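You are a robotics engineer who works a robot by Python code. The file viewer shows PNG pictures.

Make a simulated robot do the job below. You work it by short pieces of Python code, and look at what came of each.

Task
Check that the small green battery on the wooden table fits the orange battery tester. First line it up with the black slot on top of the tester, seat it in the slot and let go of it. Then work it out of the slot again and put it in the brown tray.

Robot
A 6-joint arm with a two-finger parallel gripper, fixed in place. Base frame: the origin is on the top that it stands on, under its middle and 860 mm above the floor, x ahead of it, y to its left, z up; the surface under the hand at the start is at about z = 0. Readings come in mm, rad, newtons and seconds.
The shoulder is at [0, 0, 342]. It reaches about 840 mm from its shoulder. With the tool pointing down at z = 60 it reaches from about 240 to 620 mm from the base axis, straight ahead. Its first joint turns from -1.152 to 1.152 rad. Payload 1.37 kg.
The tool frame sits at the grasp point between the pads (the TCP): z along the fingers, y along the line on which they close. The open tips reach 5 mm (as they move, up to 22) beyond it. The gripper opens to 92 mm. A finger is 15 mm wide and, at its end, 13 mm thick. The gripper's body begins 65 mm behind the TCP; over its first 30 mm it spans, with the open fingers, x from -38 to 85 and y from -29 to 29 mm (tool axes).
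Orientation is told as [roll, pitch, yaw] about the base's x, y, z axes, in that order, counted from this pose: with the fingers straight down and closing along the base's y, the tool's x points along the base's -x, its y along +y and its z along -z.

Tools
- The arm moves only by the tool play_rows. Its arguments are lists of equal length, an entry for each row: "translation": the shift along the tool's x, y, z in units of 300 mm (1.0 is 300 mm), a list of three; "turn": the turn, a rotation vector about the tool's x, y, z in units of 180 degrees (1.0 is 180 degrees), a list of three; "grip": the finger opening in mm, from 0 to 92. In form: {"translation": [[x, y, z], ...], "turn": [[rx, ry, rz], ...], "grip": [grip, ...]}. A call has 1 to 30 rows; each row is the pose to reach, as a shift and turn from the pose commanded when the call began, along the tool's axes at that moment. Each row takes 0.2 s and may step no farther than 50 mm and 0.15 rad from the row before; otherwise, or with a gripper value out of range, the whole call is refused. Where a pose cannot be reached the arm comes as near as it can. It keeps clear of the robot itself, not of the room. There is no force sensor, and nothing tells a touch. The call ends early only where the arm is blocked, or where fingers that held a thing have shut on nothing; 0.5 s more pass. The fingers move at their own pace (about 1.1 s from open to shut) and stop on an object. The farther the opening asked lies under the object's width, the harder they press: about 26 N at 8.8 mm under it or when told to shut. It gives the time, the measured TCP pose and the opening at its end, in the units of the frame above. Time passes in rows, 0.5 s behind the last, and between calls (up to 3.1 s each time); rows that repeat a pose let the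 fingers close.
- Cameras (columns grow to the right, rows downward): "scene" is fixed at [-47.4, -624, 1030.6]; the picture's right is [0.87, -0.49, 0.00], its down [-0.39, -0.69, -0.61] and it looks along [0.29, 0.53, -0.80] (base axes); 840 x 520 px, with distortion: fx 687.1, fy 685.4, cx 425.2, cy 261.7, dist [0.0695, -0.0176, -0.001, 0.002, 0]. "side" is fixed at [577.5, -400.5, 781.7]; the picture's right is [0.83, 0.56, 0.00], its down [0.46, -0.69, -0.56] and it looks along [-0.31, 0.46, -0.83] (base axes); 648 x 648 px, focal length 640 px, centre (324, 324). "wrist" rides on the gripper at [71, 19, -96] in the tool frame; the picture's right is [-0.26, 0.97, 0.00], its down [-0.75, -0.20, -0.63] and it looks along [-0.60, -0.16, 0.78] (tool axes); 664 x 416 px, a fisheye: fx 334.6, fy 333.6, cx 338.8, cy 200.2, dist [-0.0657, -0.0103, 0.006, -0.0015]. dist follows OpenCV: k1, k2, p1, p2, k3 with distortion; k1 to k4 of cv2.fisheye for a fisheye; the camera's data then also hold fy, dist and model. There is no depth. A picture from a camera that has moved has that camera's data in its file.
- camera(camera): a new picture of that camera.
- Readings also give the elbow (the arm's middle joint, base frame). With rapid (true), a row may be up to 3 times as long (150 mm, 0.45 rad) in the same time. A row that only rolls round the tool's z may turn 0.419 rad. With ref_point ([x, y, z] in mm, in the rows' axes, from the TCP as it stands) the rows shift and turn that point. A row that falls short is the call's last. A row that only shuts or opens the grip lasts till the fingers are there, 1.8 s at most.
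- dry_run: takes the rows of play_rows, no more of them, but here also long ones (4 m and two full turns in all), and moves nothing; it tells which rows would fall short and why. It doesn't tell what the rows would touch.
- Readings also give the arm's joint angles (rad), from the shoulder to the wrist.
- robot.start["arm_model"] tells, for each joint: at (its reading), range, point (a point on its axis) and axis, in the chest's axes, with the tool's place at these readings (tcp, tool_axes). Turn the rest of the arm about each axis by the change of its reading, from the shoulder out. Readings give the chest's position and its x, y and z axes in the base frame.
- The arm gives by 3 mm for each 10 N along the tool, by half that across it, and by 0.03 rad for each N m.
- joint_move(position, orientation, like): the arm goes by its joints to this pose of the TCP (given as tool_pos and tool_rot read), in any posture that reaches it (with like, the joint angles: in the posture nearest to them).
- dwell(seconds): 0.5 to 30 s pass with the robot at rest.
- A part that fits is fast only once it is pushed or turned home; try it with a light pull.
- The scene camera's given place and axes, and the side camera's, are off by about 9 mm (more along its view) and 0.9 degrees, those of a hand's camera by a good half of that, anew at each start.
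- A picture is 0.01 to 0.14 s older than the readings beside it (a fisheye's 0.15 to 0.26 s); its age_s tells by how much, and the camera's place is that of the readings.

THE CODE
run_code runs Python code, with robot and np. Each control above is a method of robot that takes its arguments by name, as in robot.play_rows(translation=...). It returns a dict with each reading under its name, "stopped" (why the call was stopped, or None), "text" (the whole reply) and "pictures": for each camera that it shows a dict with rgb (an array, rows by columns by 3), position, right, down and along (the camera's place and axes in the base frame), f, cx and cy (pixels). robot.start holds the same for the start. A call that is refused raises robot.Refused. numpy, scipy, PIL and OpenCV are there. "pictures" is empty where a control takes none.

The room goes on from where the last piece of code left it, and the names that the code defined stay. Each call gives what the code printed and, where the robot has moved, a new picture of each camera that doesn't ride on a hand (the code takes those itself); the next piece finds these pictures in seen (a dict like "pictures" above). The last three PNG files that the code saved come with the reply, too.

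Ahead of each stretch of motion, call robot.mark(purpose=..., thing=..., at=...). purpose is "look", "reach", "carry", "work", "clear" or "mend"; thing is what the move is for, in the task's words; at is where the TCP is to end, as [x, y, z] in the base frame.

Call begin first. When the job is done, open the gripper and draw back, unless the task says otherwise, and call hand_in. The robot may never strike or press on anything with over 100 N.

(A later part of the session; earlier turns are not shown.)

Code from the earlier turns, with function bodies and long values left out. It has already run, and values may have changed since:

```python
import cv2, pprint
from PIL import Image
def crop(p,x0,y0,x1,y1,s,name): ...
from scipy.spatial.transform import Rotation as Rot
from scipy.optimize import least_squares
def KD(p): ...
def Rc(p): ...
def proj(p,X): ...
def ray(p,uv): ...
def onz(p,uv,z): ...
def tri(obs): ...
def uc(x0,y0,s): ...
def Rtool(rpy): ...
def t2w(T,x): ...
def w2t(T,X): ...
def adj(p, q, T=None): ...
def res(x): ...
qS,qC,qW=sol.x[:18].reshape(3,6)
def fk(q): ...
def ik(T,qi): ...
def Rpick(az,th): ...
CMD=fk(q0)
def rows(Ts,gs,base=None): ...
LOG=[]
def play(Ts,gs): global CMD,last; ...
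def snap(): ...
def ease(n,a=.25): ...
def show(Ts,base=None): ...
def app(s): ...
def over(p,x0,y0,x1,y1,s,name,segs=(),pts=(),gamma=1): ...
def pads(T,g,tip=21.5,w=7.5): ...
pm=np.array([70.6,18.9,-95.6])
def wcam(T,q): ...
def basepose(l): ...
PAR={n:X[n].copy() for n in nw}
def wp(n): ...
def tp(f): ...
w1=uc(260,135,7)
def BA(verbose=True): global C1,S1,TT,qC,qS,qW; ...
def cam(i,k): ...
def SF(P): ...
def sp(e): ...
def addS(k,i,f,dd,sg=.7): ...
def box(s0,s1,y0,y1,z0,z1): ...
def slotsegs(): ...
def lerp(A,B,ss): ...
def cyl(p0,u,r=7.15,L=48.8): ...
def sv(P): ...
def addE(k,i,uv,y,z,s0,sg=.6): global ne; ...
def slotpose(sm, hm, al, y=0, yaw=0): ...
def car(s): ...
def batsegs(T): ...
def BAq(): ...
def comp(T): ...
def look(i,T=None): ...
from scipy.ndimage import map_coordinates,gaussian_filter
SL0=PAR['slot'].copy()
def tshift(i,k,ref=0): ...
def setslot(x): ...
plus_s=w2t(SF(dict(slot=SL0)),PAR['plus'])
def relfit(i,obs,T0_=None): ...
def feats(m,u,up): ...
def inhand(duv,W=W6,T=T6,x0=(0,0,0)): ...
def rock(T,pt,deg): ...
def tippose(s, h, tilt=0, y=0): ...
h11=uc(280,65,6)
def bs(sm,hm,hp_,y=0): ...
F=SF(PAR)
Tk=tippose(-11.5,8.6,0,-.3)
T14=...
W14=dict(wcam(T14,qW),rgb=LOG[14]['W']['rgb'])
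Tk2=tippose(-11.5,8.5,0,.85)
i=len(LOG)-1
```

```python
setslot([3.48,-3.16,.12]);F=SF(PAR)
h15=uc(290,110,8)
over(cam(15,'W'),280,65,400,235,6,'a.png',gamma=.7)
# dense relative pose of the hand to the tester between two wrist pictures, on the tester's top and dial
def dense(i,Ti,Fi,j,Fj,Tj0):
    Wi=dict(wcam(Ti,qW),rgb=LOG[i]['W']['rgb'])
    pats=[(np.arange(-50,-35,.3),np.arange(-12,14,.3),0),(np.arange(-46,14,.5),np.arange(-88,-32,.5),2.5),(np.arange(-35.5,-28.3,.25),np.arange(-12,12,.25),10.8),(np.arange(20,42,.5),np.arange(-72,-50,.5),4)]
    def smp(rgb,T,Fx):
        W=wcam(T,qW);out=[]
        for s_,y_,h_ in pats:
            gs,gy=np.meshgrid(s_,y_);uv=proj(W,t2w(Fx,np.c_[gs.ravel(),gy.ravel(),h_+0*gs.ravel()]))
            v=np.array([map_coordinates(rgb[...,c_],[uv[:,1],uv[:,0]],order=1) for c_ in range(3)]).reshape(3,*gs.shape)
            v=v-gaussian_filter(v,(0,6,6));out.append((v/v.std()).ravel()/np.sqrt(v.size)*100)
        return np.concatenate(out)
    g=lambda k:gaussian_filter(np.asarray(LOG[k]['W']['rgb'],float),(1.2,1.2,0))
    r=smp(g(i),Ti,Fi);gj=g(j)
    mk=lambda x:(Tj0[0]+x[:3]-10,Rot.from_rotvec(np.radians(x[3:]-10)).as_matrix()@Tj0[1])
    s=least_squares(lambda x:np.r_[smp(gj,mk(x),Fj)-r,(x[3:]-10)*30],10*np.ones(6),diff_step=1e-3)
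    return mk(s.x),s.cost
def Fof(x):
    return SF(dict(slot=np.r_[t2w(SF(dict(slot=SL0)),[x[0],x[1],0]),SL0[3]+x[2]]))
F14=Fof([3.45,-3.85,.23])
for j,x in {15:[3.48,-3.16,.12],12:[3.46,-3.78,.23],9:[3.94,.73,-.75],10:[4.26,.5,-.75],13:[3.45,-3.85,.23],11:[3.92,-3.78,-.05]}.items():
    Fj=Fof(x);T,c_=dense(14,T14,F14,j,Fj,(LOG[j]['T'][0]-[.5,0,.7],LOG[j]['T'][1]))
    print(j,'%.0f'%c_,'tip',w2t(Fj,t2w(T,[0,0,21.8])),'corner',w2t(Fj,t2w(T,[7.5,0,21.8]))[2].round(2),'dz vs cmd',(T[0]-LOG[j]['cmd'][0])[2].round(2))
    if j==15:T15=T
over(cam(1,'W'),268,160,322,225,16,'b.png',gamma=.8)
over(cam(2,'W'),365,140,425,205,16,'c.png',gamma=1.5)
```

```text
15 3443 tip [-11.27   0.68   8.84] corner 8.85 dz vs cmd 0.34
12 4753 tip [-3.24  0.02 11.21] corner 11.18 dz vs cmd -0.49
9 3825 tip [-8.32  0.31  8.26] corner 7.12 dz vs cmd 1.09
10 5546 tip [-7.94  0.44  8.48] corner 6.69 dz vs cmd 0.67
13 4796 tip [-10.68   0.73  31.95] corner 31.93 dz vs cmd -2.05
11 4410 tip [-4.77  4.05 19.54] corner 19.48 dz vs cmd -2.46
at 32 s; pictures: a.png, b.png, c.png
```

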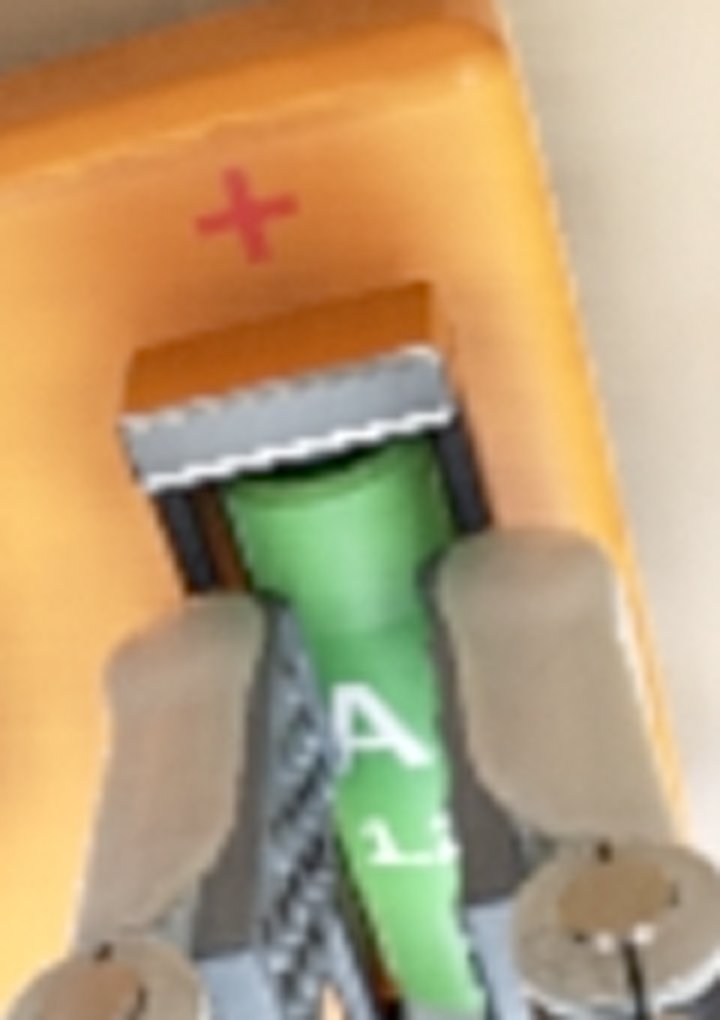

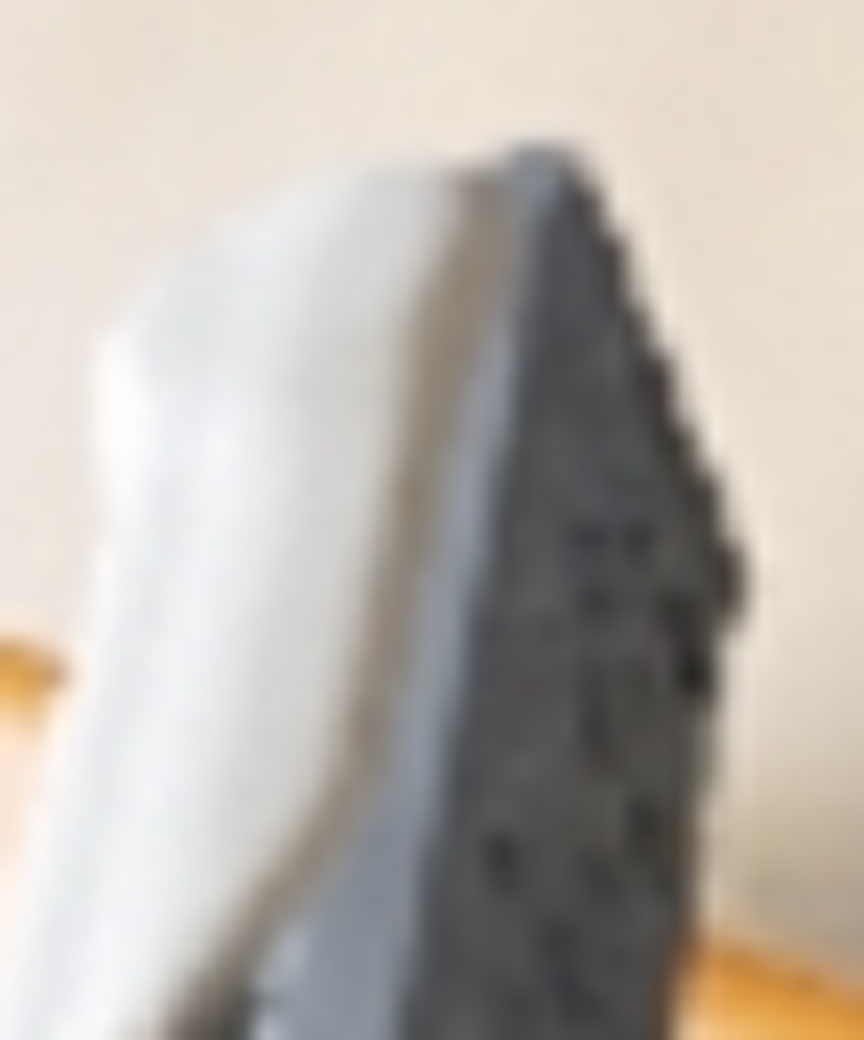

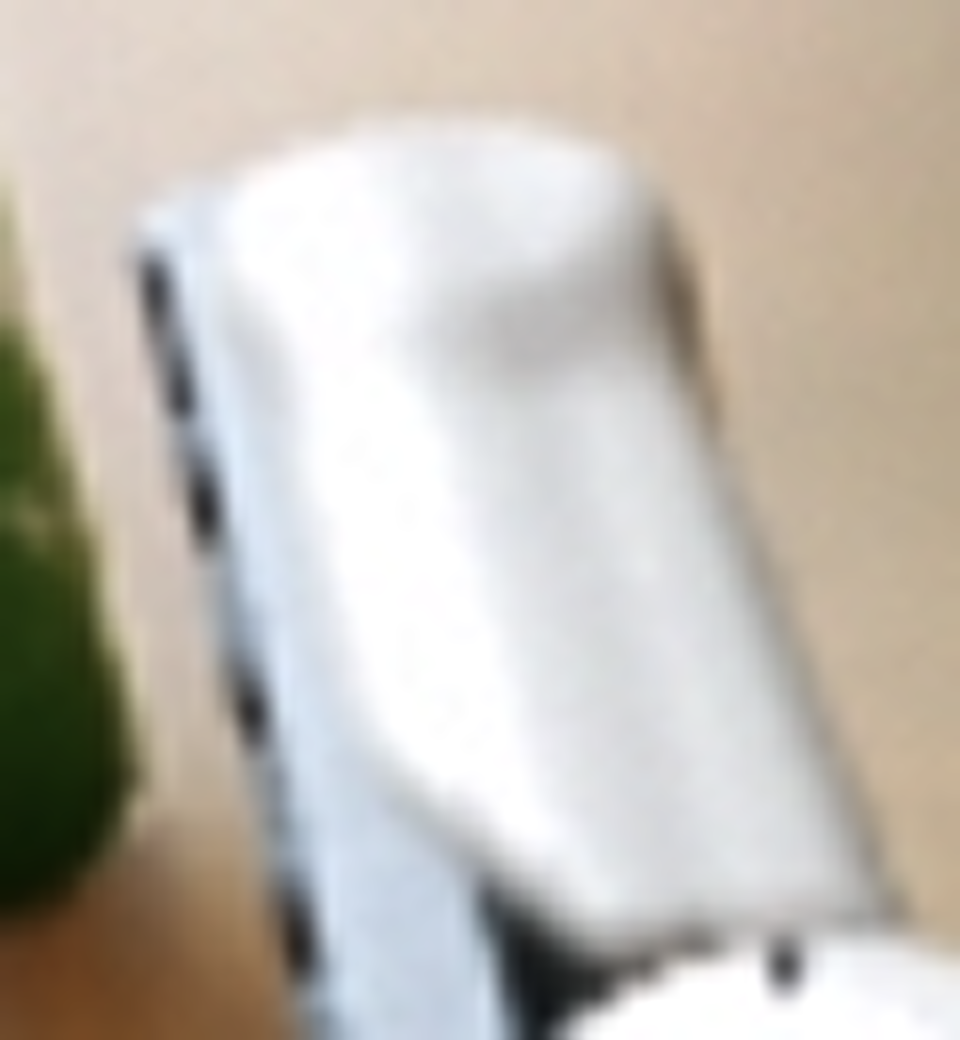

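```python
def handshift(i,j):
    # 3D shift of the hand from picture i to j (same orientation), by both fixed cameras
    Ti=LOG[i]['cmd'];d0=LOG[j]['cmd'][0]-Ti[0]
    data=[]
    for k in 'SC':
        p=cam(i,k);g=lambda n:gaussian_filter(np.asarray(LOG[n][k]['rgb'],float).mean(2),.8)
        gi,gj=g(i),g(j)
        for c_,rad in ((([-15,-10,-88],14) if k=='S' else ([0,-20,-88],9)),):
            X0=t2w(Ti,c_);u=proj(p,X0)[0];dep=(X0-p['position'])@p['along']
            uv=np.array([[u[0]+a_,u[1]+b_] for a_ in range(-rad,rad+1) for b_ in range(-rad,rad+1)])
            Xs=np.array([(lambda o,d_:o+d_*dep/(d_@p['along']))(*ray(p,w_)) for w_ in uv])
            r=map_coordinates(gi,[uv[:,1],uv[:,0]],order=3);data.append((p,Xs,(r-r.mean())/r.std(),gj))
    def f(x):
        out=[]
        for p,Xs,r,gj in data:
            uv=proj(p,Xs+d0+x-10);v=map_coordinates(gj,[uv[:,1],uv[:,0]],order=3);out.append(((v-v.mean())/v.std()-r)/np.sqrt(len(r)))
        return np.concatenate(out)
    s=least_squares(f,10*np.ones(3),diff_step=1e-3);return (s.x-10)@F[1],(s.x-10+d0)@F[1],s.cost
for j in(15,12,13,11): print(j,handshift(14,j))
for j in(9,10,11,12,13,14,15):
    l=LOG[j];print(j,(l['T'][0]-l['cmd'][0])[2].round(2),(l['W']['position']-l['cmd'][1]@pm-l['cmd'][0])[2].round(2))
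T15r=relfit(15,[('plus',h11(246,215)),('sp0,-wo,0',h11(134,353)),('sp0,wo,0',h11(434,278)),('sp0,-wo,hp',h11(118,419)),('sp0,wo,hp',h11(440,341)),('sp1,-wo,hp',h11(143,494)),('sp1,wo,hp',h11(458,415))])
print(w2t(F,t2w(T15r,[0,0,21.8])))
for nm,j,g_ in(('a.png',15,8.7),('b.png',12,2.8),('c.png',14,19.7)):
    T=basepose(LOG[j]);over(dict(wcam(T,qW),rgb=LOG[j]['W']['rgb']),305,145,375,205,14,nm,pads(T,g_+1.2,21.6-(0.3 if g_<4 else 0),6.7),gamma=.7)
```

```text
15 (array([0.54, 0.45, 2.24]), array([0.54, 1.6 , 2.14]), np.float64(0.05716057508750907))
12 (array([-0.06, -0.  ,  2.06]), array([8.41, 0.1 , 5.16]), np.float64(0.09451678761235893))
13 (array([ 0.18,  1.46, -1.54]), array([ 0.69,  2.24, 23.86]), np.float64(0.03988924621803767))
11 (array([-0.07,  1.04, -0.57]), array([ 7.74,  5.09, 12.83]), np.float64(0.02070778206845549))
9 2.82 1.66
10 2.45 3.28
11 0.24 -1.16
12 2.84 1.44
13 -1.46 -0.56
14 -0.26 -0.66
15 2.94 2.84
[ 0.71 -0.58 -0.02 -0.26 -0.32  0.13  0.19  2.05 -0.03  1.96 -0.51 -2.44
 -0.1  -1.2  -0.41  0.3  -0.62  0.25 -0.02 -0.28] [-0.24  0.18 -0.37  0.04 -0.   -0.05]
[-11.67   0.82   9.89]
at 32 s; pictures: a.png, b.png, c.png
```

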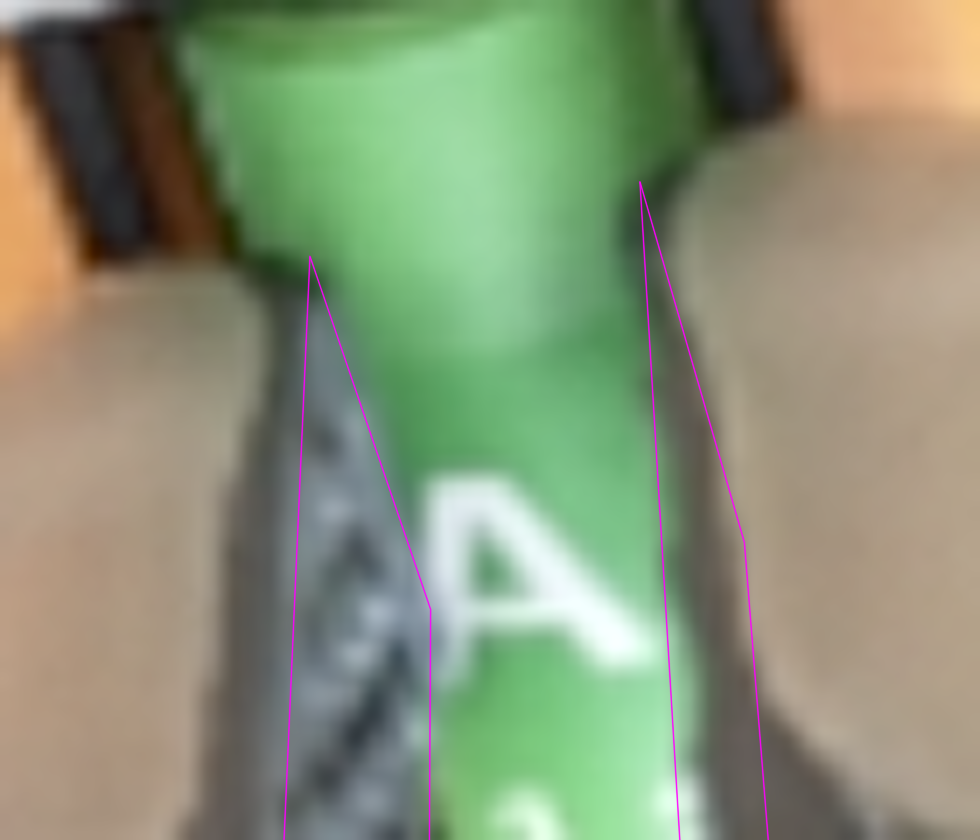

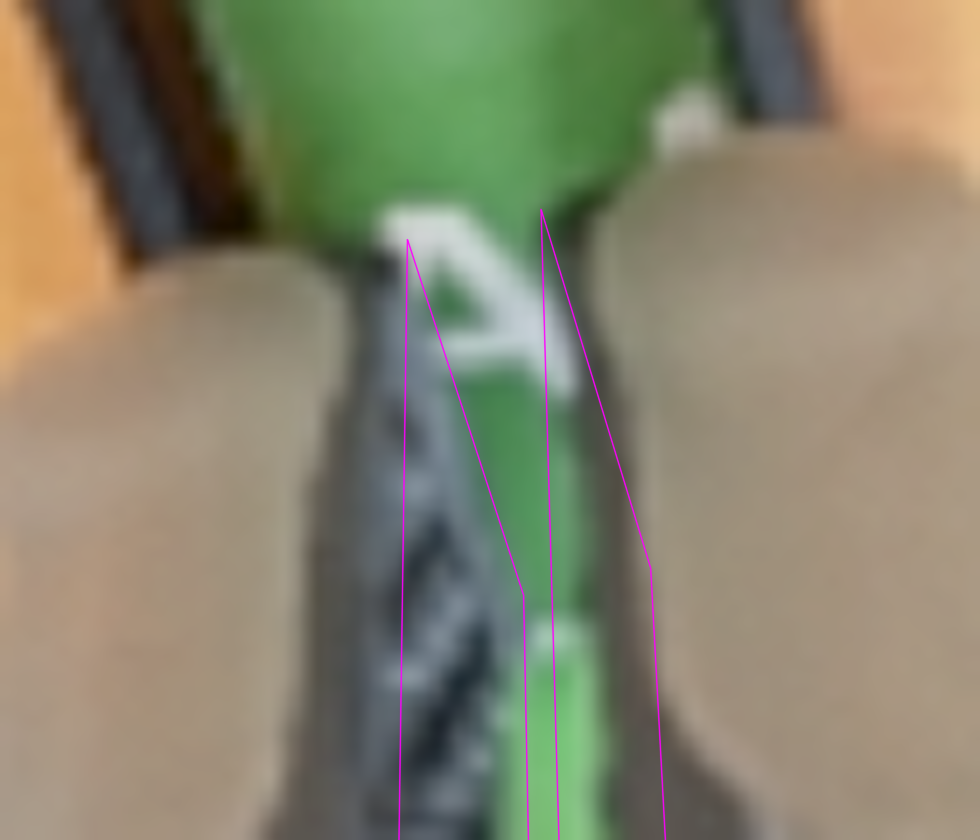

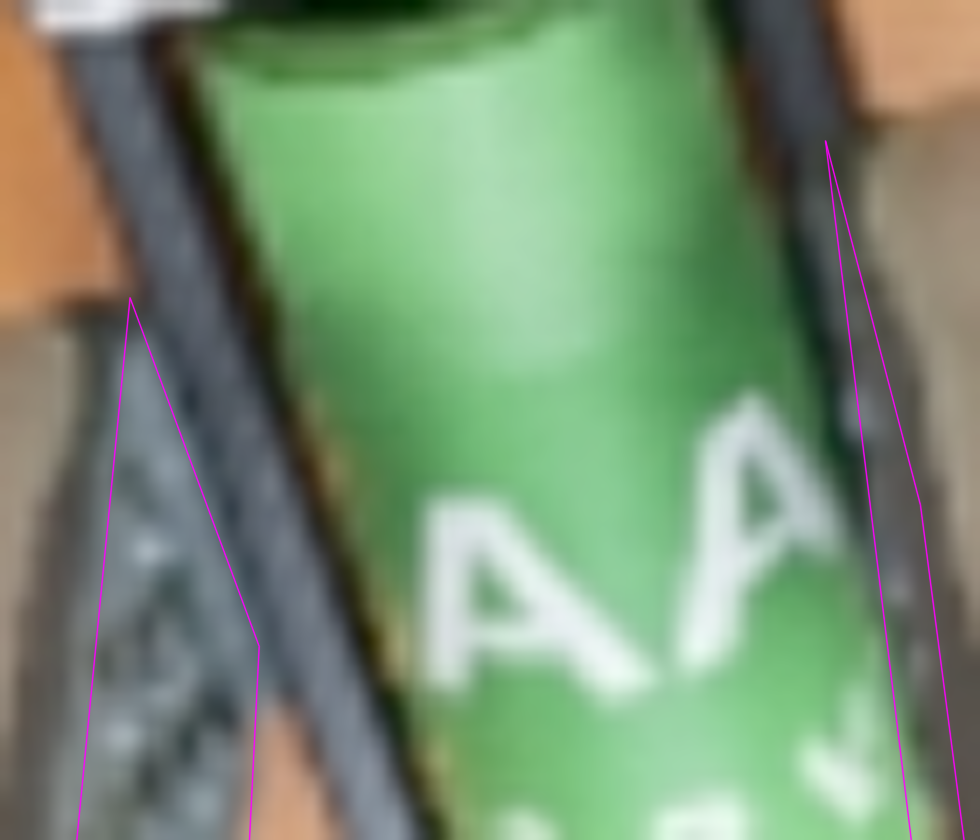

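```python
TI=(np.zeros(3),np.eye(3));WI=wcam(TI,qW)
def rect(j,x=7.5,s=10):
    gy,gz=np.meshgrid(np.arange(-30,30,1/s),np.arange(-28,27,1/s))
    uv=proj(WI,np.c_[x+0*gy.ravel(),gy.ravel(),gz.ravel()]).reshape(*gy.shape,2).astype(np.float32)
    im=cv2.remap((255*(np.asarray(LOG[j]['W']['rgb'])/255.)**.8).astype(np.uint8),uv[...,0],uv[...,1],cv2.INTER_CUBIC).copy()
    g=LOG[j]['g']/2
    for sg in(-1,1):
        pts=np.array([[sg*g,-14],[sg*g,21.8],[sg*(g+13),21.8],[sg*(g+13),0]]);cv2.polylines(im,[np.round((pts+[30,28])*s).astype(np.int32)],False,(255,0,255),1)
        cv2.drawMarker(im,(int((sg*(g+10.15)+30)*s),int((28-17.6)*s)),(255,0,0),cv2.MARKER_CROSS,12,1)
    cv2.putText(im,str(j),(5,20),0,.7,(0,0,255),2);return im
Image.fromarray(np.vstack([np.hstack([rect(14),rect(15)]),np.hstack([rect(6),rect(12)])])).save('a.png')
```

```text
at 32 s; pictures: a.png
```

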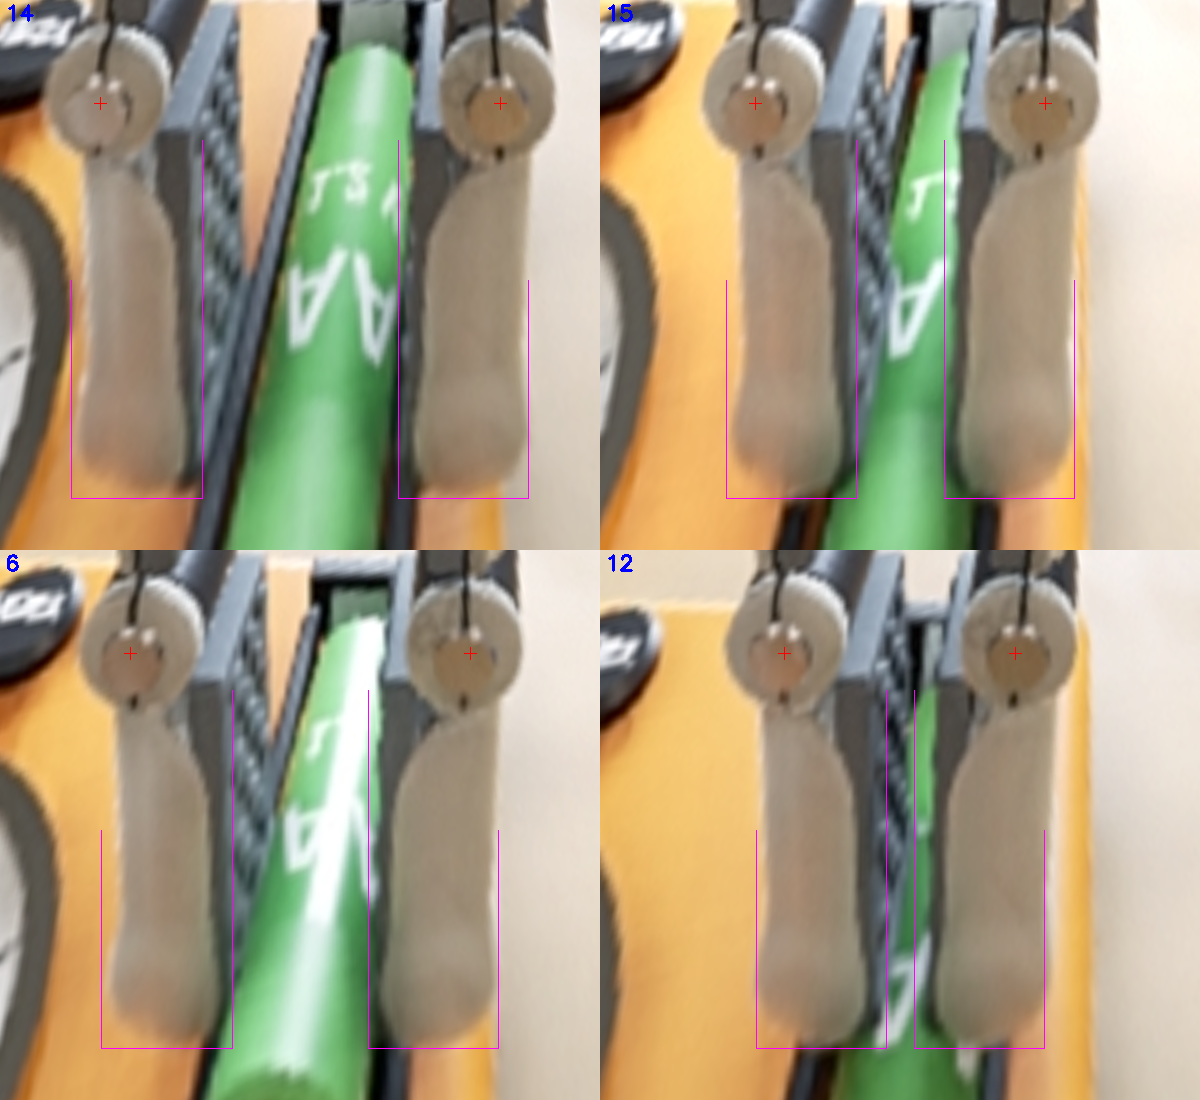

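```python
def ztip(w): return 22.05-(77-np.sqrt(77**2-(w/2+2.6)**2))
def pose2(sA,hA,beta,w,y=.6):
    F=SF(PAR);b_=np.radians(beta);c_=np.array([np.cos(b_),0,-np.sin(b_)]);z=np.array([-np.sin(b_),0,-np.cos(b_)])
    R=np.c_[[0,-1.,0],-c_,z];assert np.linalg.det(R)>0
    return (t2w(F,np.array([sA,y,hA])+w/2*c_-ztip(w)*z),F[1]@R)
Thv=pose2(-29.6,20,6,66)
print(w2t(F,CMD[0]),w2t(F,Thv[0]))
Tl1=(CMD[0]+[0,0,4],CMD[1]);Tl2=(CMD[0]+[0,0,10],CMD[1]);Tl3=(CMD[0]+[0,0,13],CMD[1])
ss=ease(13,.15)
path=[Tl1,Tl2]+[(T[0]+[0,0,4*np.sin(np.pi*s)],T[1]) for T,s in zip(lerp(Tl3,Thv,ss),ss)]
gs=[14,14,14]+list(np.linspace(22,66,8))+[66]*4
for T,g in zip(path,gs): print(round(g),w2t(F,t2w(T,[0,g/2,ztip(g)])),w2t(F,t2w(T,[0,-g/2,ztip(g)])))
print(robot.dry_run(**rows(path+[pose2(-25,18,13.5,59)],gs+[59]))['text'])
robot.mark(purpose='mend',thing='small green battery: grip it lengthwise after the pinch slipped',at=pose2(-29.76,11.4,6,66)[0].round(1).tolist())
play(path,gs)
d=snap();i=len(LOG)-1
print(i,tshift(i,'S'),tshift(i,'C'))
over(cam(i,'W'),220,110,480,270,5,'a.png',gamma=.7)
over(cam(i,'W'),220,110,480,270,5,'b.png',slotsegs()[:12]+bs(20.8,7.1,7.1,.6)+pads(basepose(d),d['g']+1.4,ztip(d['g']),6.7),[t2w(F,plus_s)],gamma=.7)
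over(cam(i,'C'),500,160,585,230,12,'c.png',slotsegs()[:12]+pads(basepose(d),d['g'],ztip(d['g']),7.5))
```

```text
[-11.53   0.14  30.3 ] [ 4.61  0.6  29.8 ]
14 [-11.55   7.14  12.85] [-11.52  -6.86  12.85]
14 [-11.55   7.14  18.85] [-11.52  -6.86  18.85]
14 [-11.47   7.18  21.84] [-10.93  -6.81  21.82]
22 [-11.82  11.21  22.45] [ -8.59 -10.55  22.27]
28 [-12.95  14.03  23.04] [ -4.89 -13.08  22.56]
35 [-14.85  16.3   23.67] [ -0.41 -15.11  22.75]
41 [-17.39  17.84  24.27] [  4.73 -16.48  22.77]
47 [-20.44  18.51  24.79] [ 10.41 -17.07  22.57]
53 [-23.81  18.22  25.22] [ 16.48 -16.74  22.14]
60 [-27.31  16.87  25.55] [ 22.76 -15.41  21.49]
66 [-30.74  14.44  25.82] [ 29.05 -13.03  20.67]
66 [-31.03  10.04  24.07] [32.   -8.67 18.29]
66 [-30.67   5.43  22.12] [34.33 -4.13 15.76]
66 [-29.93   1.81  20.54] [35.67 -0.59 13.77]
66 [-29.6   0.6  20. ] [36.04  0.6  13.1 ]
every row is in reach
time_s: 35.9
tool_pos: [576.3, 56.0, 53.8]
tool_rot: [0.106, 0.0, 0.792]
gripper_width: 66.0
joint angles: [-0.072, 1.325, 0.0, 0.927, 0.096, 0.963, -0.778]
elbow: [355.3, 24.8, 398.4]
joints allow a turn about the tool's z of: [3.665, -2.094]
chest position: [0.5, -0.1, 341.9]
chest axes: [[1.0, 0.0, 0.0], [0.0, 1.0, 0.0], [0.0, 0.0, 1.0]]
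cmd [577.55  55.71  53.77] meas-cmd [-1.25  0.29  0.03] rot deg [0.05 0.05 0.1 ] fk-cmd [-0.93  1.2  -0.7 ]
16 [ 3.27 -3.7   0.23] [ 3.21 -3.66  0.36]
at 36 s; pictures: scene, side, a.png, b.png, c.png
```

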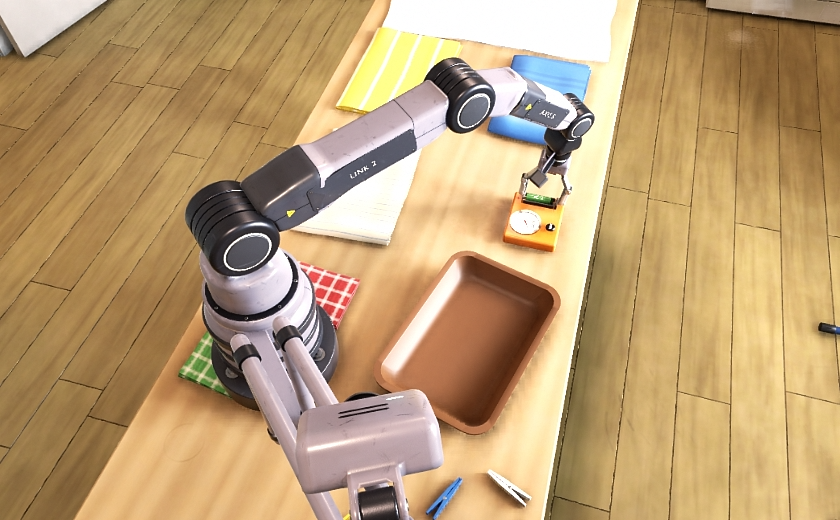

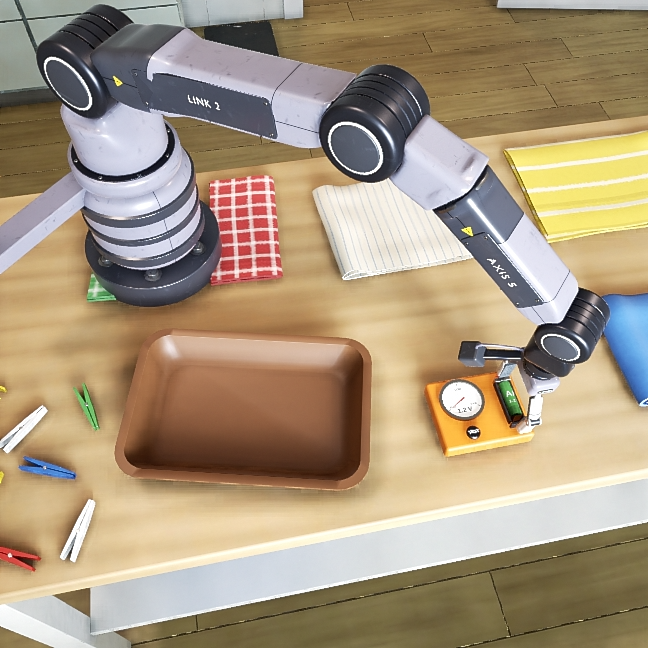

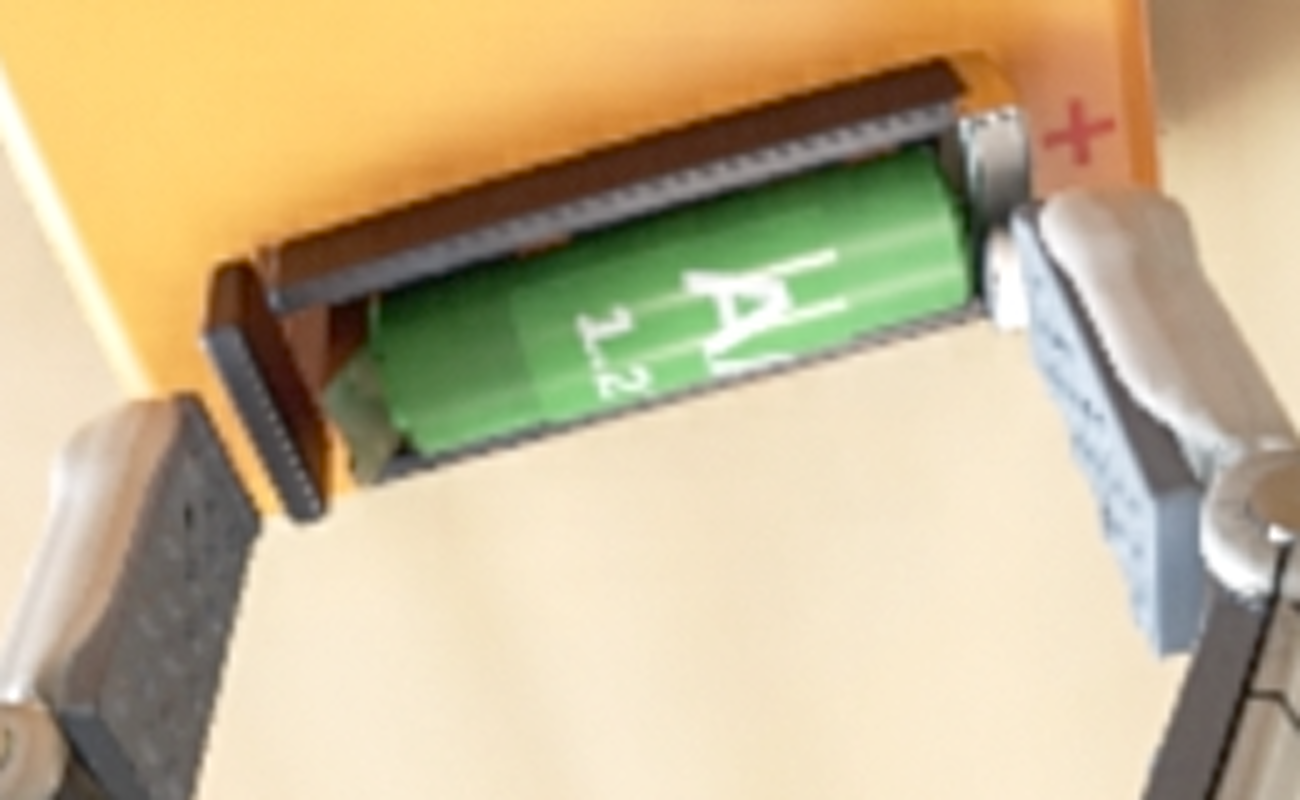

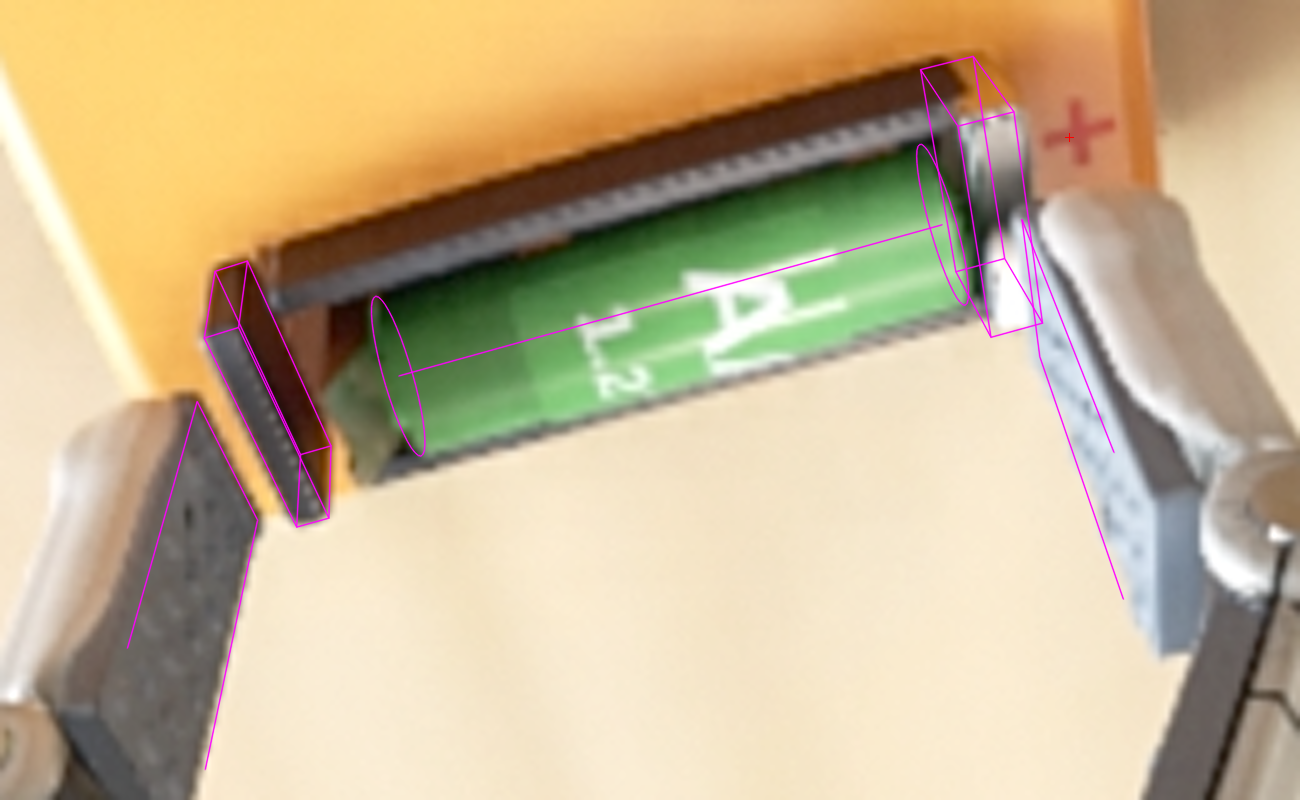

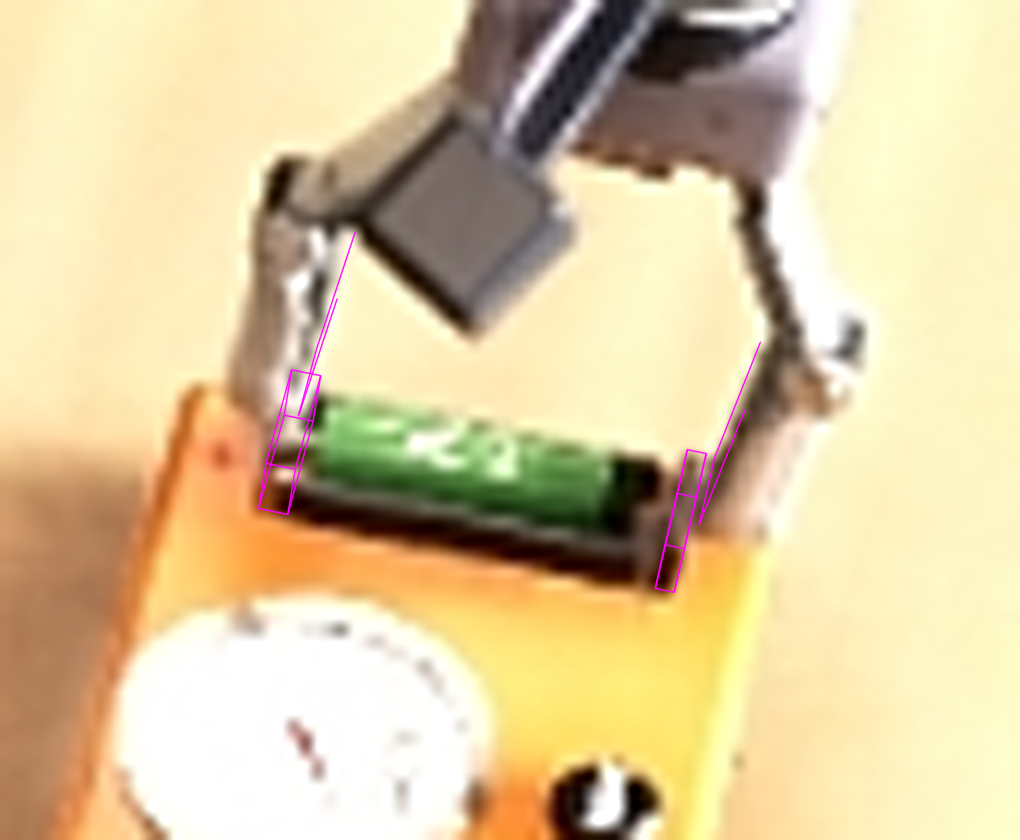

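```python
setslot([3.25,-3.68,.28]);F=SF(PAR)
h16=uc(220,110,5)
T16=relfit(16,[('plus',h16(1079,132)),('sp0,-wo,0',h16(984,50)),('sp0,-wo,hp',h16(1020,106)),('sp1,-wo,hp',h16(959,120)),('sp1,wo,hp',h16(996,334)),('sm0,-wo,hm',h16(203,336)),('sm1,-wo,hm',h16(236,324)),('sm0,-wo,0',h16(215,268)),('sm1,-wo,0',h16(247,258)),('sm0,wo,hm',h16(297,525)),('sm1,wo,hm',h16(328,516))])
def onx(uv,x=6.7):
    o,d_=ray(WI,uv);return o+d_*(x-o[0])/d_[0]
print('corners',onx(h16(196,392)),onx(h16(1012,207)),onx(h16(261,520),-6.7),'base',onx(h16(1157,492)),onx(h16(98,703)))
print('at 27.8',onx(w1(303,238)),onx(w1(793,128)),onx(w1(385,412),-6.7),'base',onx(w1(232,660)))
print('at 19.7',onx(uc(305,145,14)(130,300)),'base',onx(h15(128,935)),'8.7 base',onx(h15(255,905)))
print('tcp',w2t(F,T16[0]),'cmd',w2t(F,CMD[0]))
W16=dict(wcam(T16,qW),rgb=LOG[16]['W']['rgb'])
def ony(W,uv,y):
    o,d_=ray(W,uv);o=w2t(F,o);d_=d_@F[1];return o+d_*(y-o[1])/d_[1]
print('side wall',ony(W16,h16(600,156),-10.8),ony(W16,h16(612,205),-10.8))
print('batt ends',ony(W16,h16(966,275),.6),ony(W16,h16(397,425),.6))
over(W16,370,105,460,190,11,'a.png',slotsegs()[:24],gamma=.7)
Image.fromarray(np.hstack([rect(13),rect(15)])).save('b.png')
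```

```text
[-1.16  0.11 -2.18  0.12 -0.09 -0.    1.72  0.17  0.33 -0.16  0.07 -0.39
  0.71  0.09 -0.25 -0.1  -0.   -0.26 -0.02  0.18  0.53  0.17  0.46  0.25
 -1.5  -0.45 -0.54  0.08] [ 0.28  0.15 -0.9  -0.08 -0.09  0.01]
corners [  6.7  -34.04  14.67] [ 6.7  33.36 15.24] [ -6.7  -33.3   13.16] base [  6.7   35.43 -19.43] [  6.7  -34.9  -20.02]
at 27.8 [  6.7  -15.19  21.42] [ 6.7  14.31 21.35] [ -6.7  -14.25  20.93] base [  6.7  -15.77 -14.31]
at 19.7 [  6.7  -10.43  21.45] base [  6.7  -11.25 -14.34] 8.7 base [  6.7   -5.82 -14.02]
tcp [ 4.28  1.   28.92] cmd [ 4.85  1.11 29.8 ]
side wall [ -0.54 -10.8    1.14] [ -0.58 -10.8    9.66]
batt ends [-26.29   0.6   15.55] [21.1  0.6 14.4]
at 36 s; pictures: a.png, b.png
```

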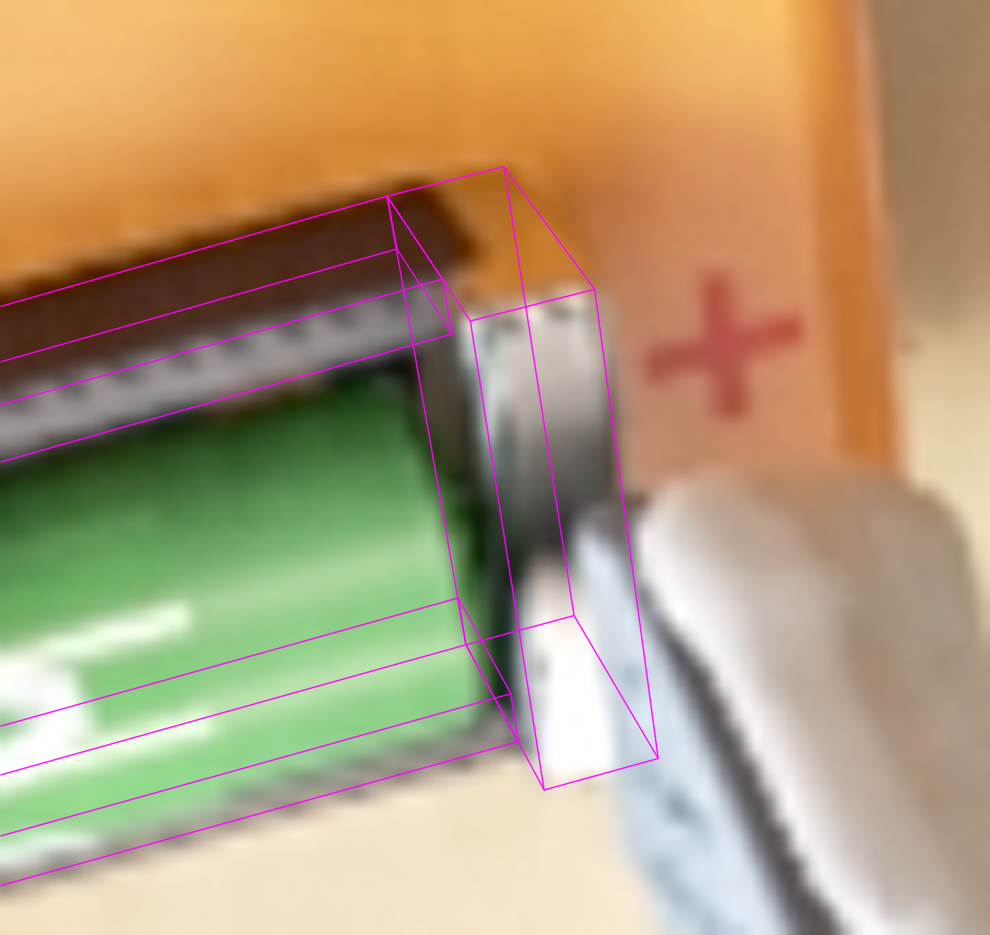

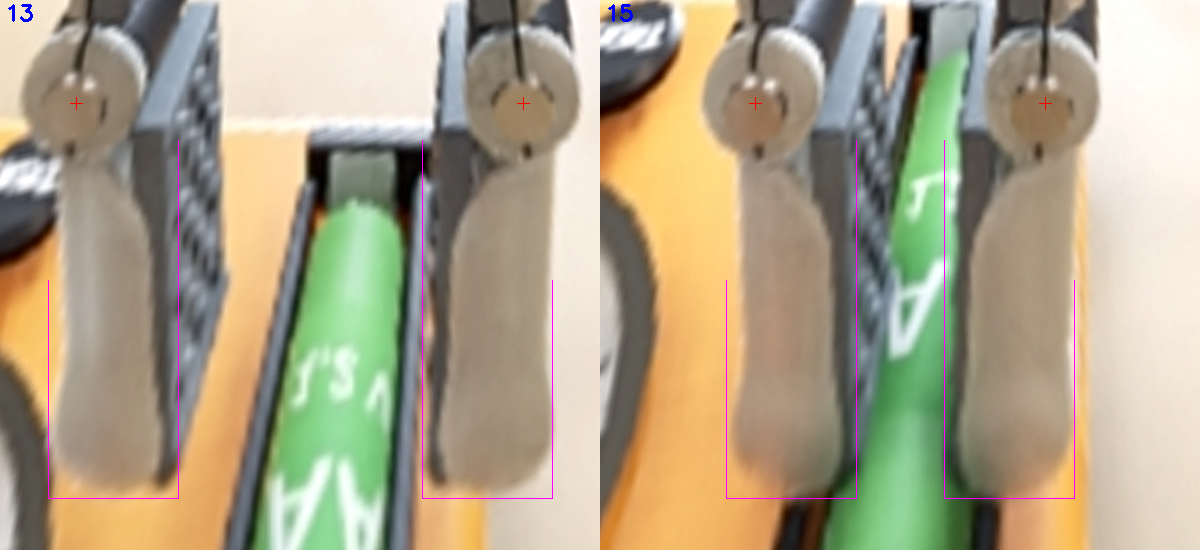

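```python
def ztip(w): return 22.0-(50.6-np.sqrt(50.6**2-(w/2-7.15)**2))
Tq=pose2(-29.1,11.8,6,66,y=.7)
play(lerp(CMD,Tq,ease(4,.3)),66)
d=snap();i=len(LOG)-1
print(i,tshift(i,'S'),tshift(i,'C'))
def look2(i):
    over(cam(i,'W'),220,110,480,270,5,'a.png',gamma=.7)
    over(cam(i,'W'),375,110,465,195,11,'b.png',gamma=.7)
    over(cam(i,'C'),500,160,585,230,12,'c.png')
look2(i)
```

```text
time_s: 37.1
tool_pos: [577.2, 54.8, 47.0]
tool_rot: [0.106, 0.0, 0.792]
gripper_width: 66.0
joint angles: [-0.068, 1.34, 0.0, 0.913, 0.096, 0.962, -0.78]
elbow: [355.4, 24.4, 394.2]
joints allow a turn about the tool's z of: [3.665, -2.094]
chest position: [0.5, -0.1, 341.9]
chest axes: [[1.0, 0.0, 0.0], [0.0, 1.0, 0.0], [0.0, 0.0, 1.0]]
cmd [577.58  55.12  47.13] meas-cmd [-0.38 -0.32 -0.13] rot deg [ 0.05  0.05 -0.06] fk-cmd [-0.06 -0.48  0.36]
17 [ 3.27 -3.69  0.23] [ 3.21 -3.64  0.34]
at 37 s; pictures: scene, side, a.png, b.png, c.png
```

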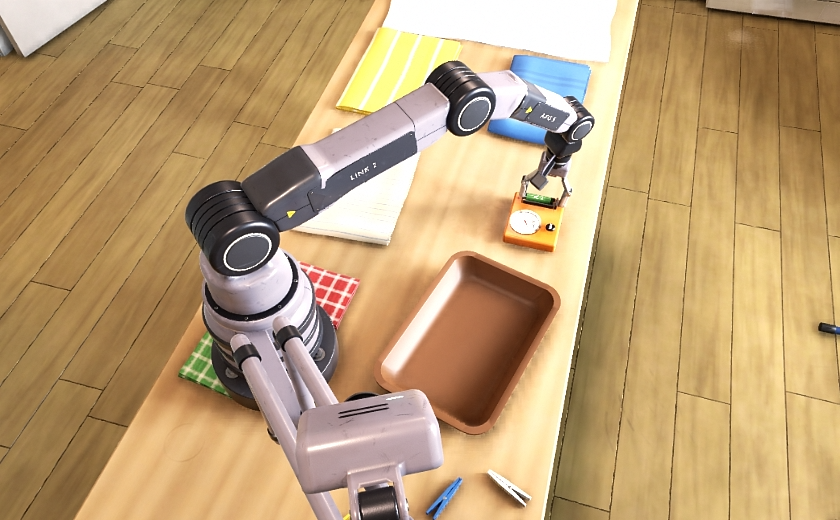

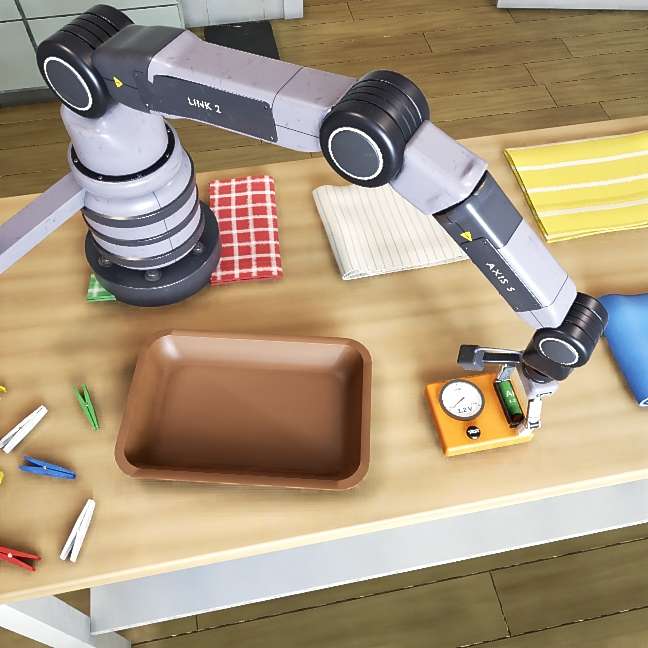

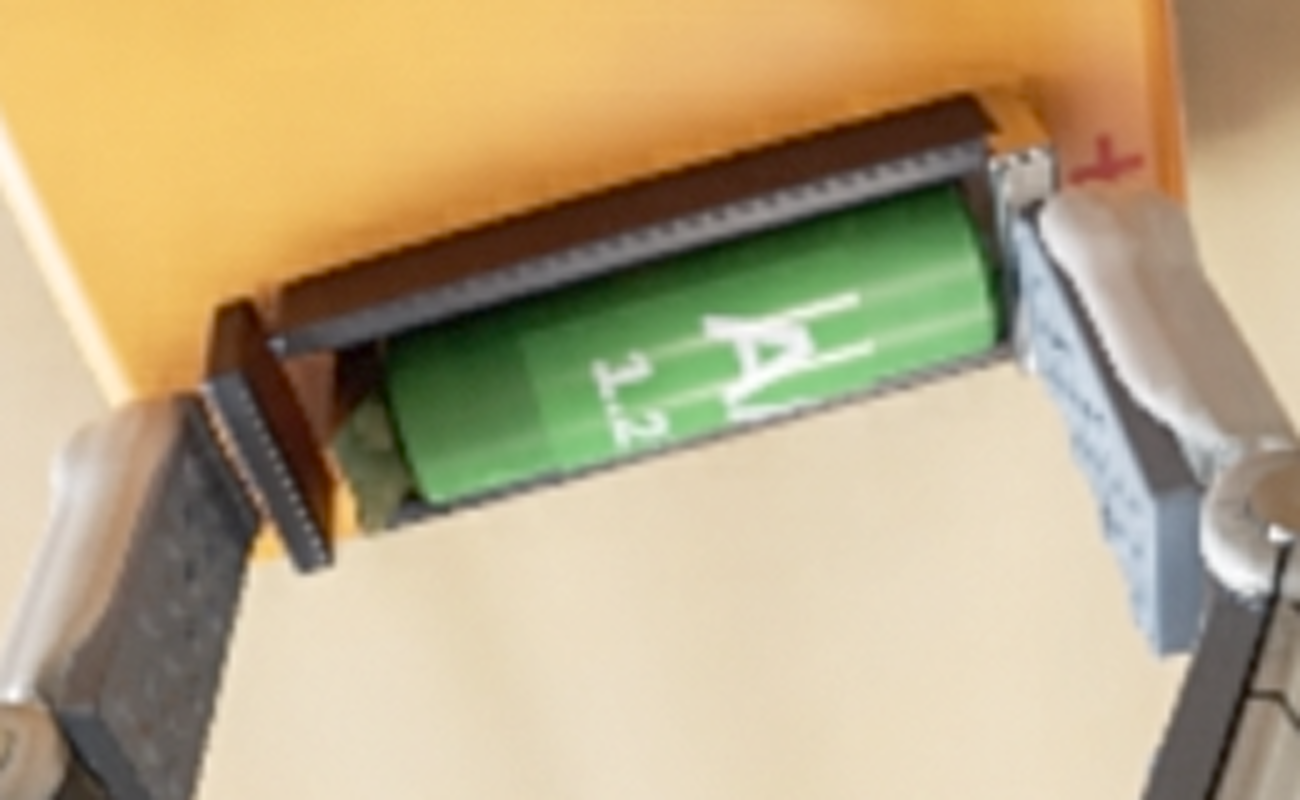

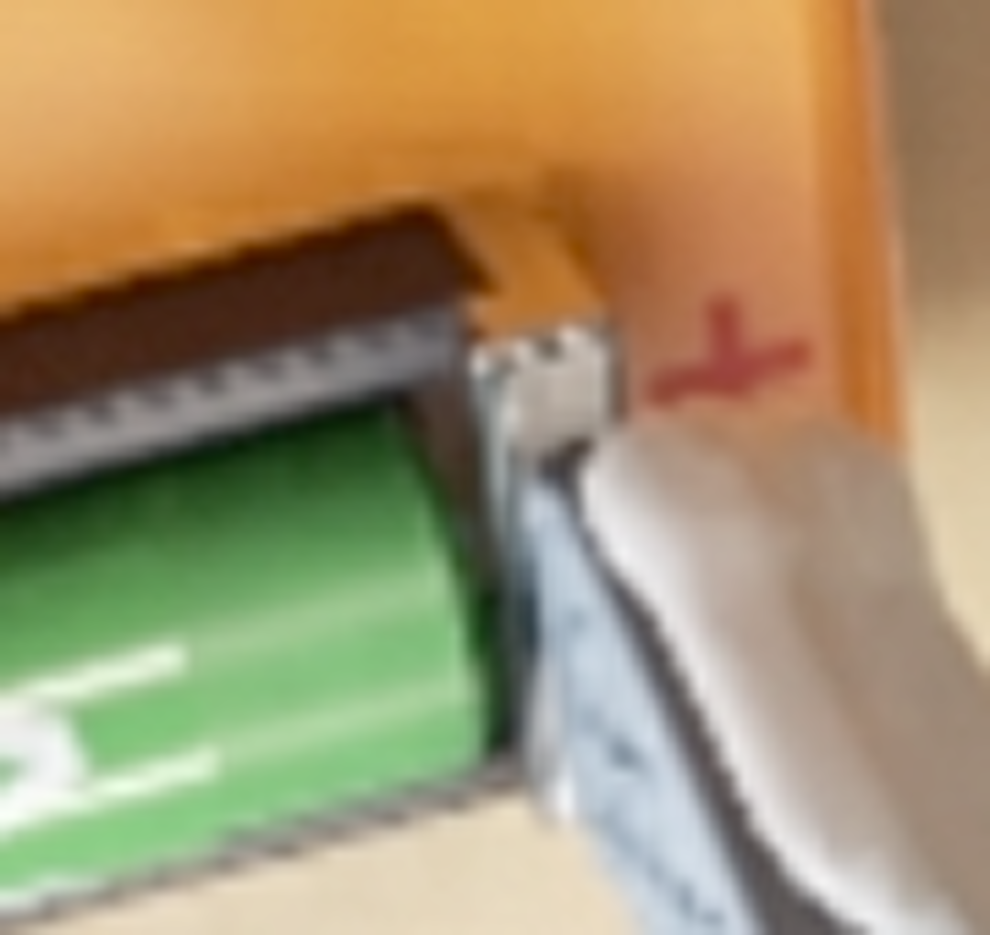

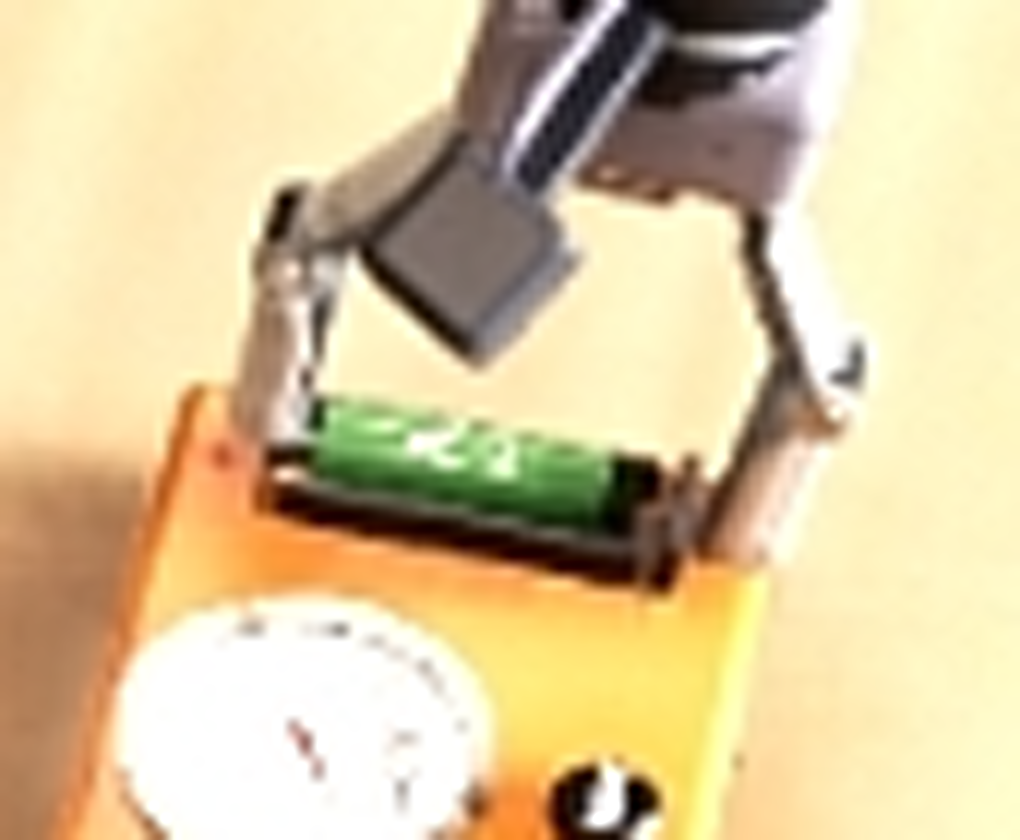

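```python
play([(CMD[0]+[0,0,.3],CMD[1]),(CMD[0]+[0,0,.6],CMD[1])],[61,56.5])
d=snap();i=len(LOG)-1
print(i,tshift(i,'S'),tshift(i,'C'))
look2(i)
```

```text
time_s: 38.1
tool_pos: [578.2, 55.1, 48.8]
tool_rot: [0.11, 0.001, 0.792]
gripper_width: 58.3
joint angles: [-0.068, 1.34, 0.0, 0.908, 0.099, 0.969, -0.784]
elbow: [355.4, 24.4, 394.2]
joints allow a turn about the tool's z of: [3.665, -2.094]
chest position: [0.5, -0.1, 341.9]
chest axes: [[1.0, 0.0, 0.0], [0.0, 1.0, 0.0], [0.0, 0.0, 1.0]]
cmd [577.58  55.12  47.73] meas-cmd [ 0.62 -0.02  1.07] rot deg [ 0.17  0.26 -0.06] fk-cmd [0.31 0.1  1.02]
18 [ 1.02 -3.64  0.58] [ 0.63 -3.74  0.99]
at 38 s; pictures: scene, side, a.png, b.png, c.png
```

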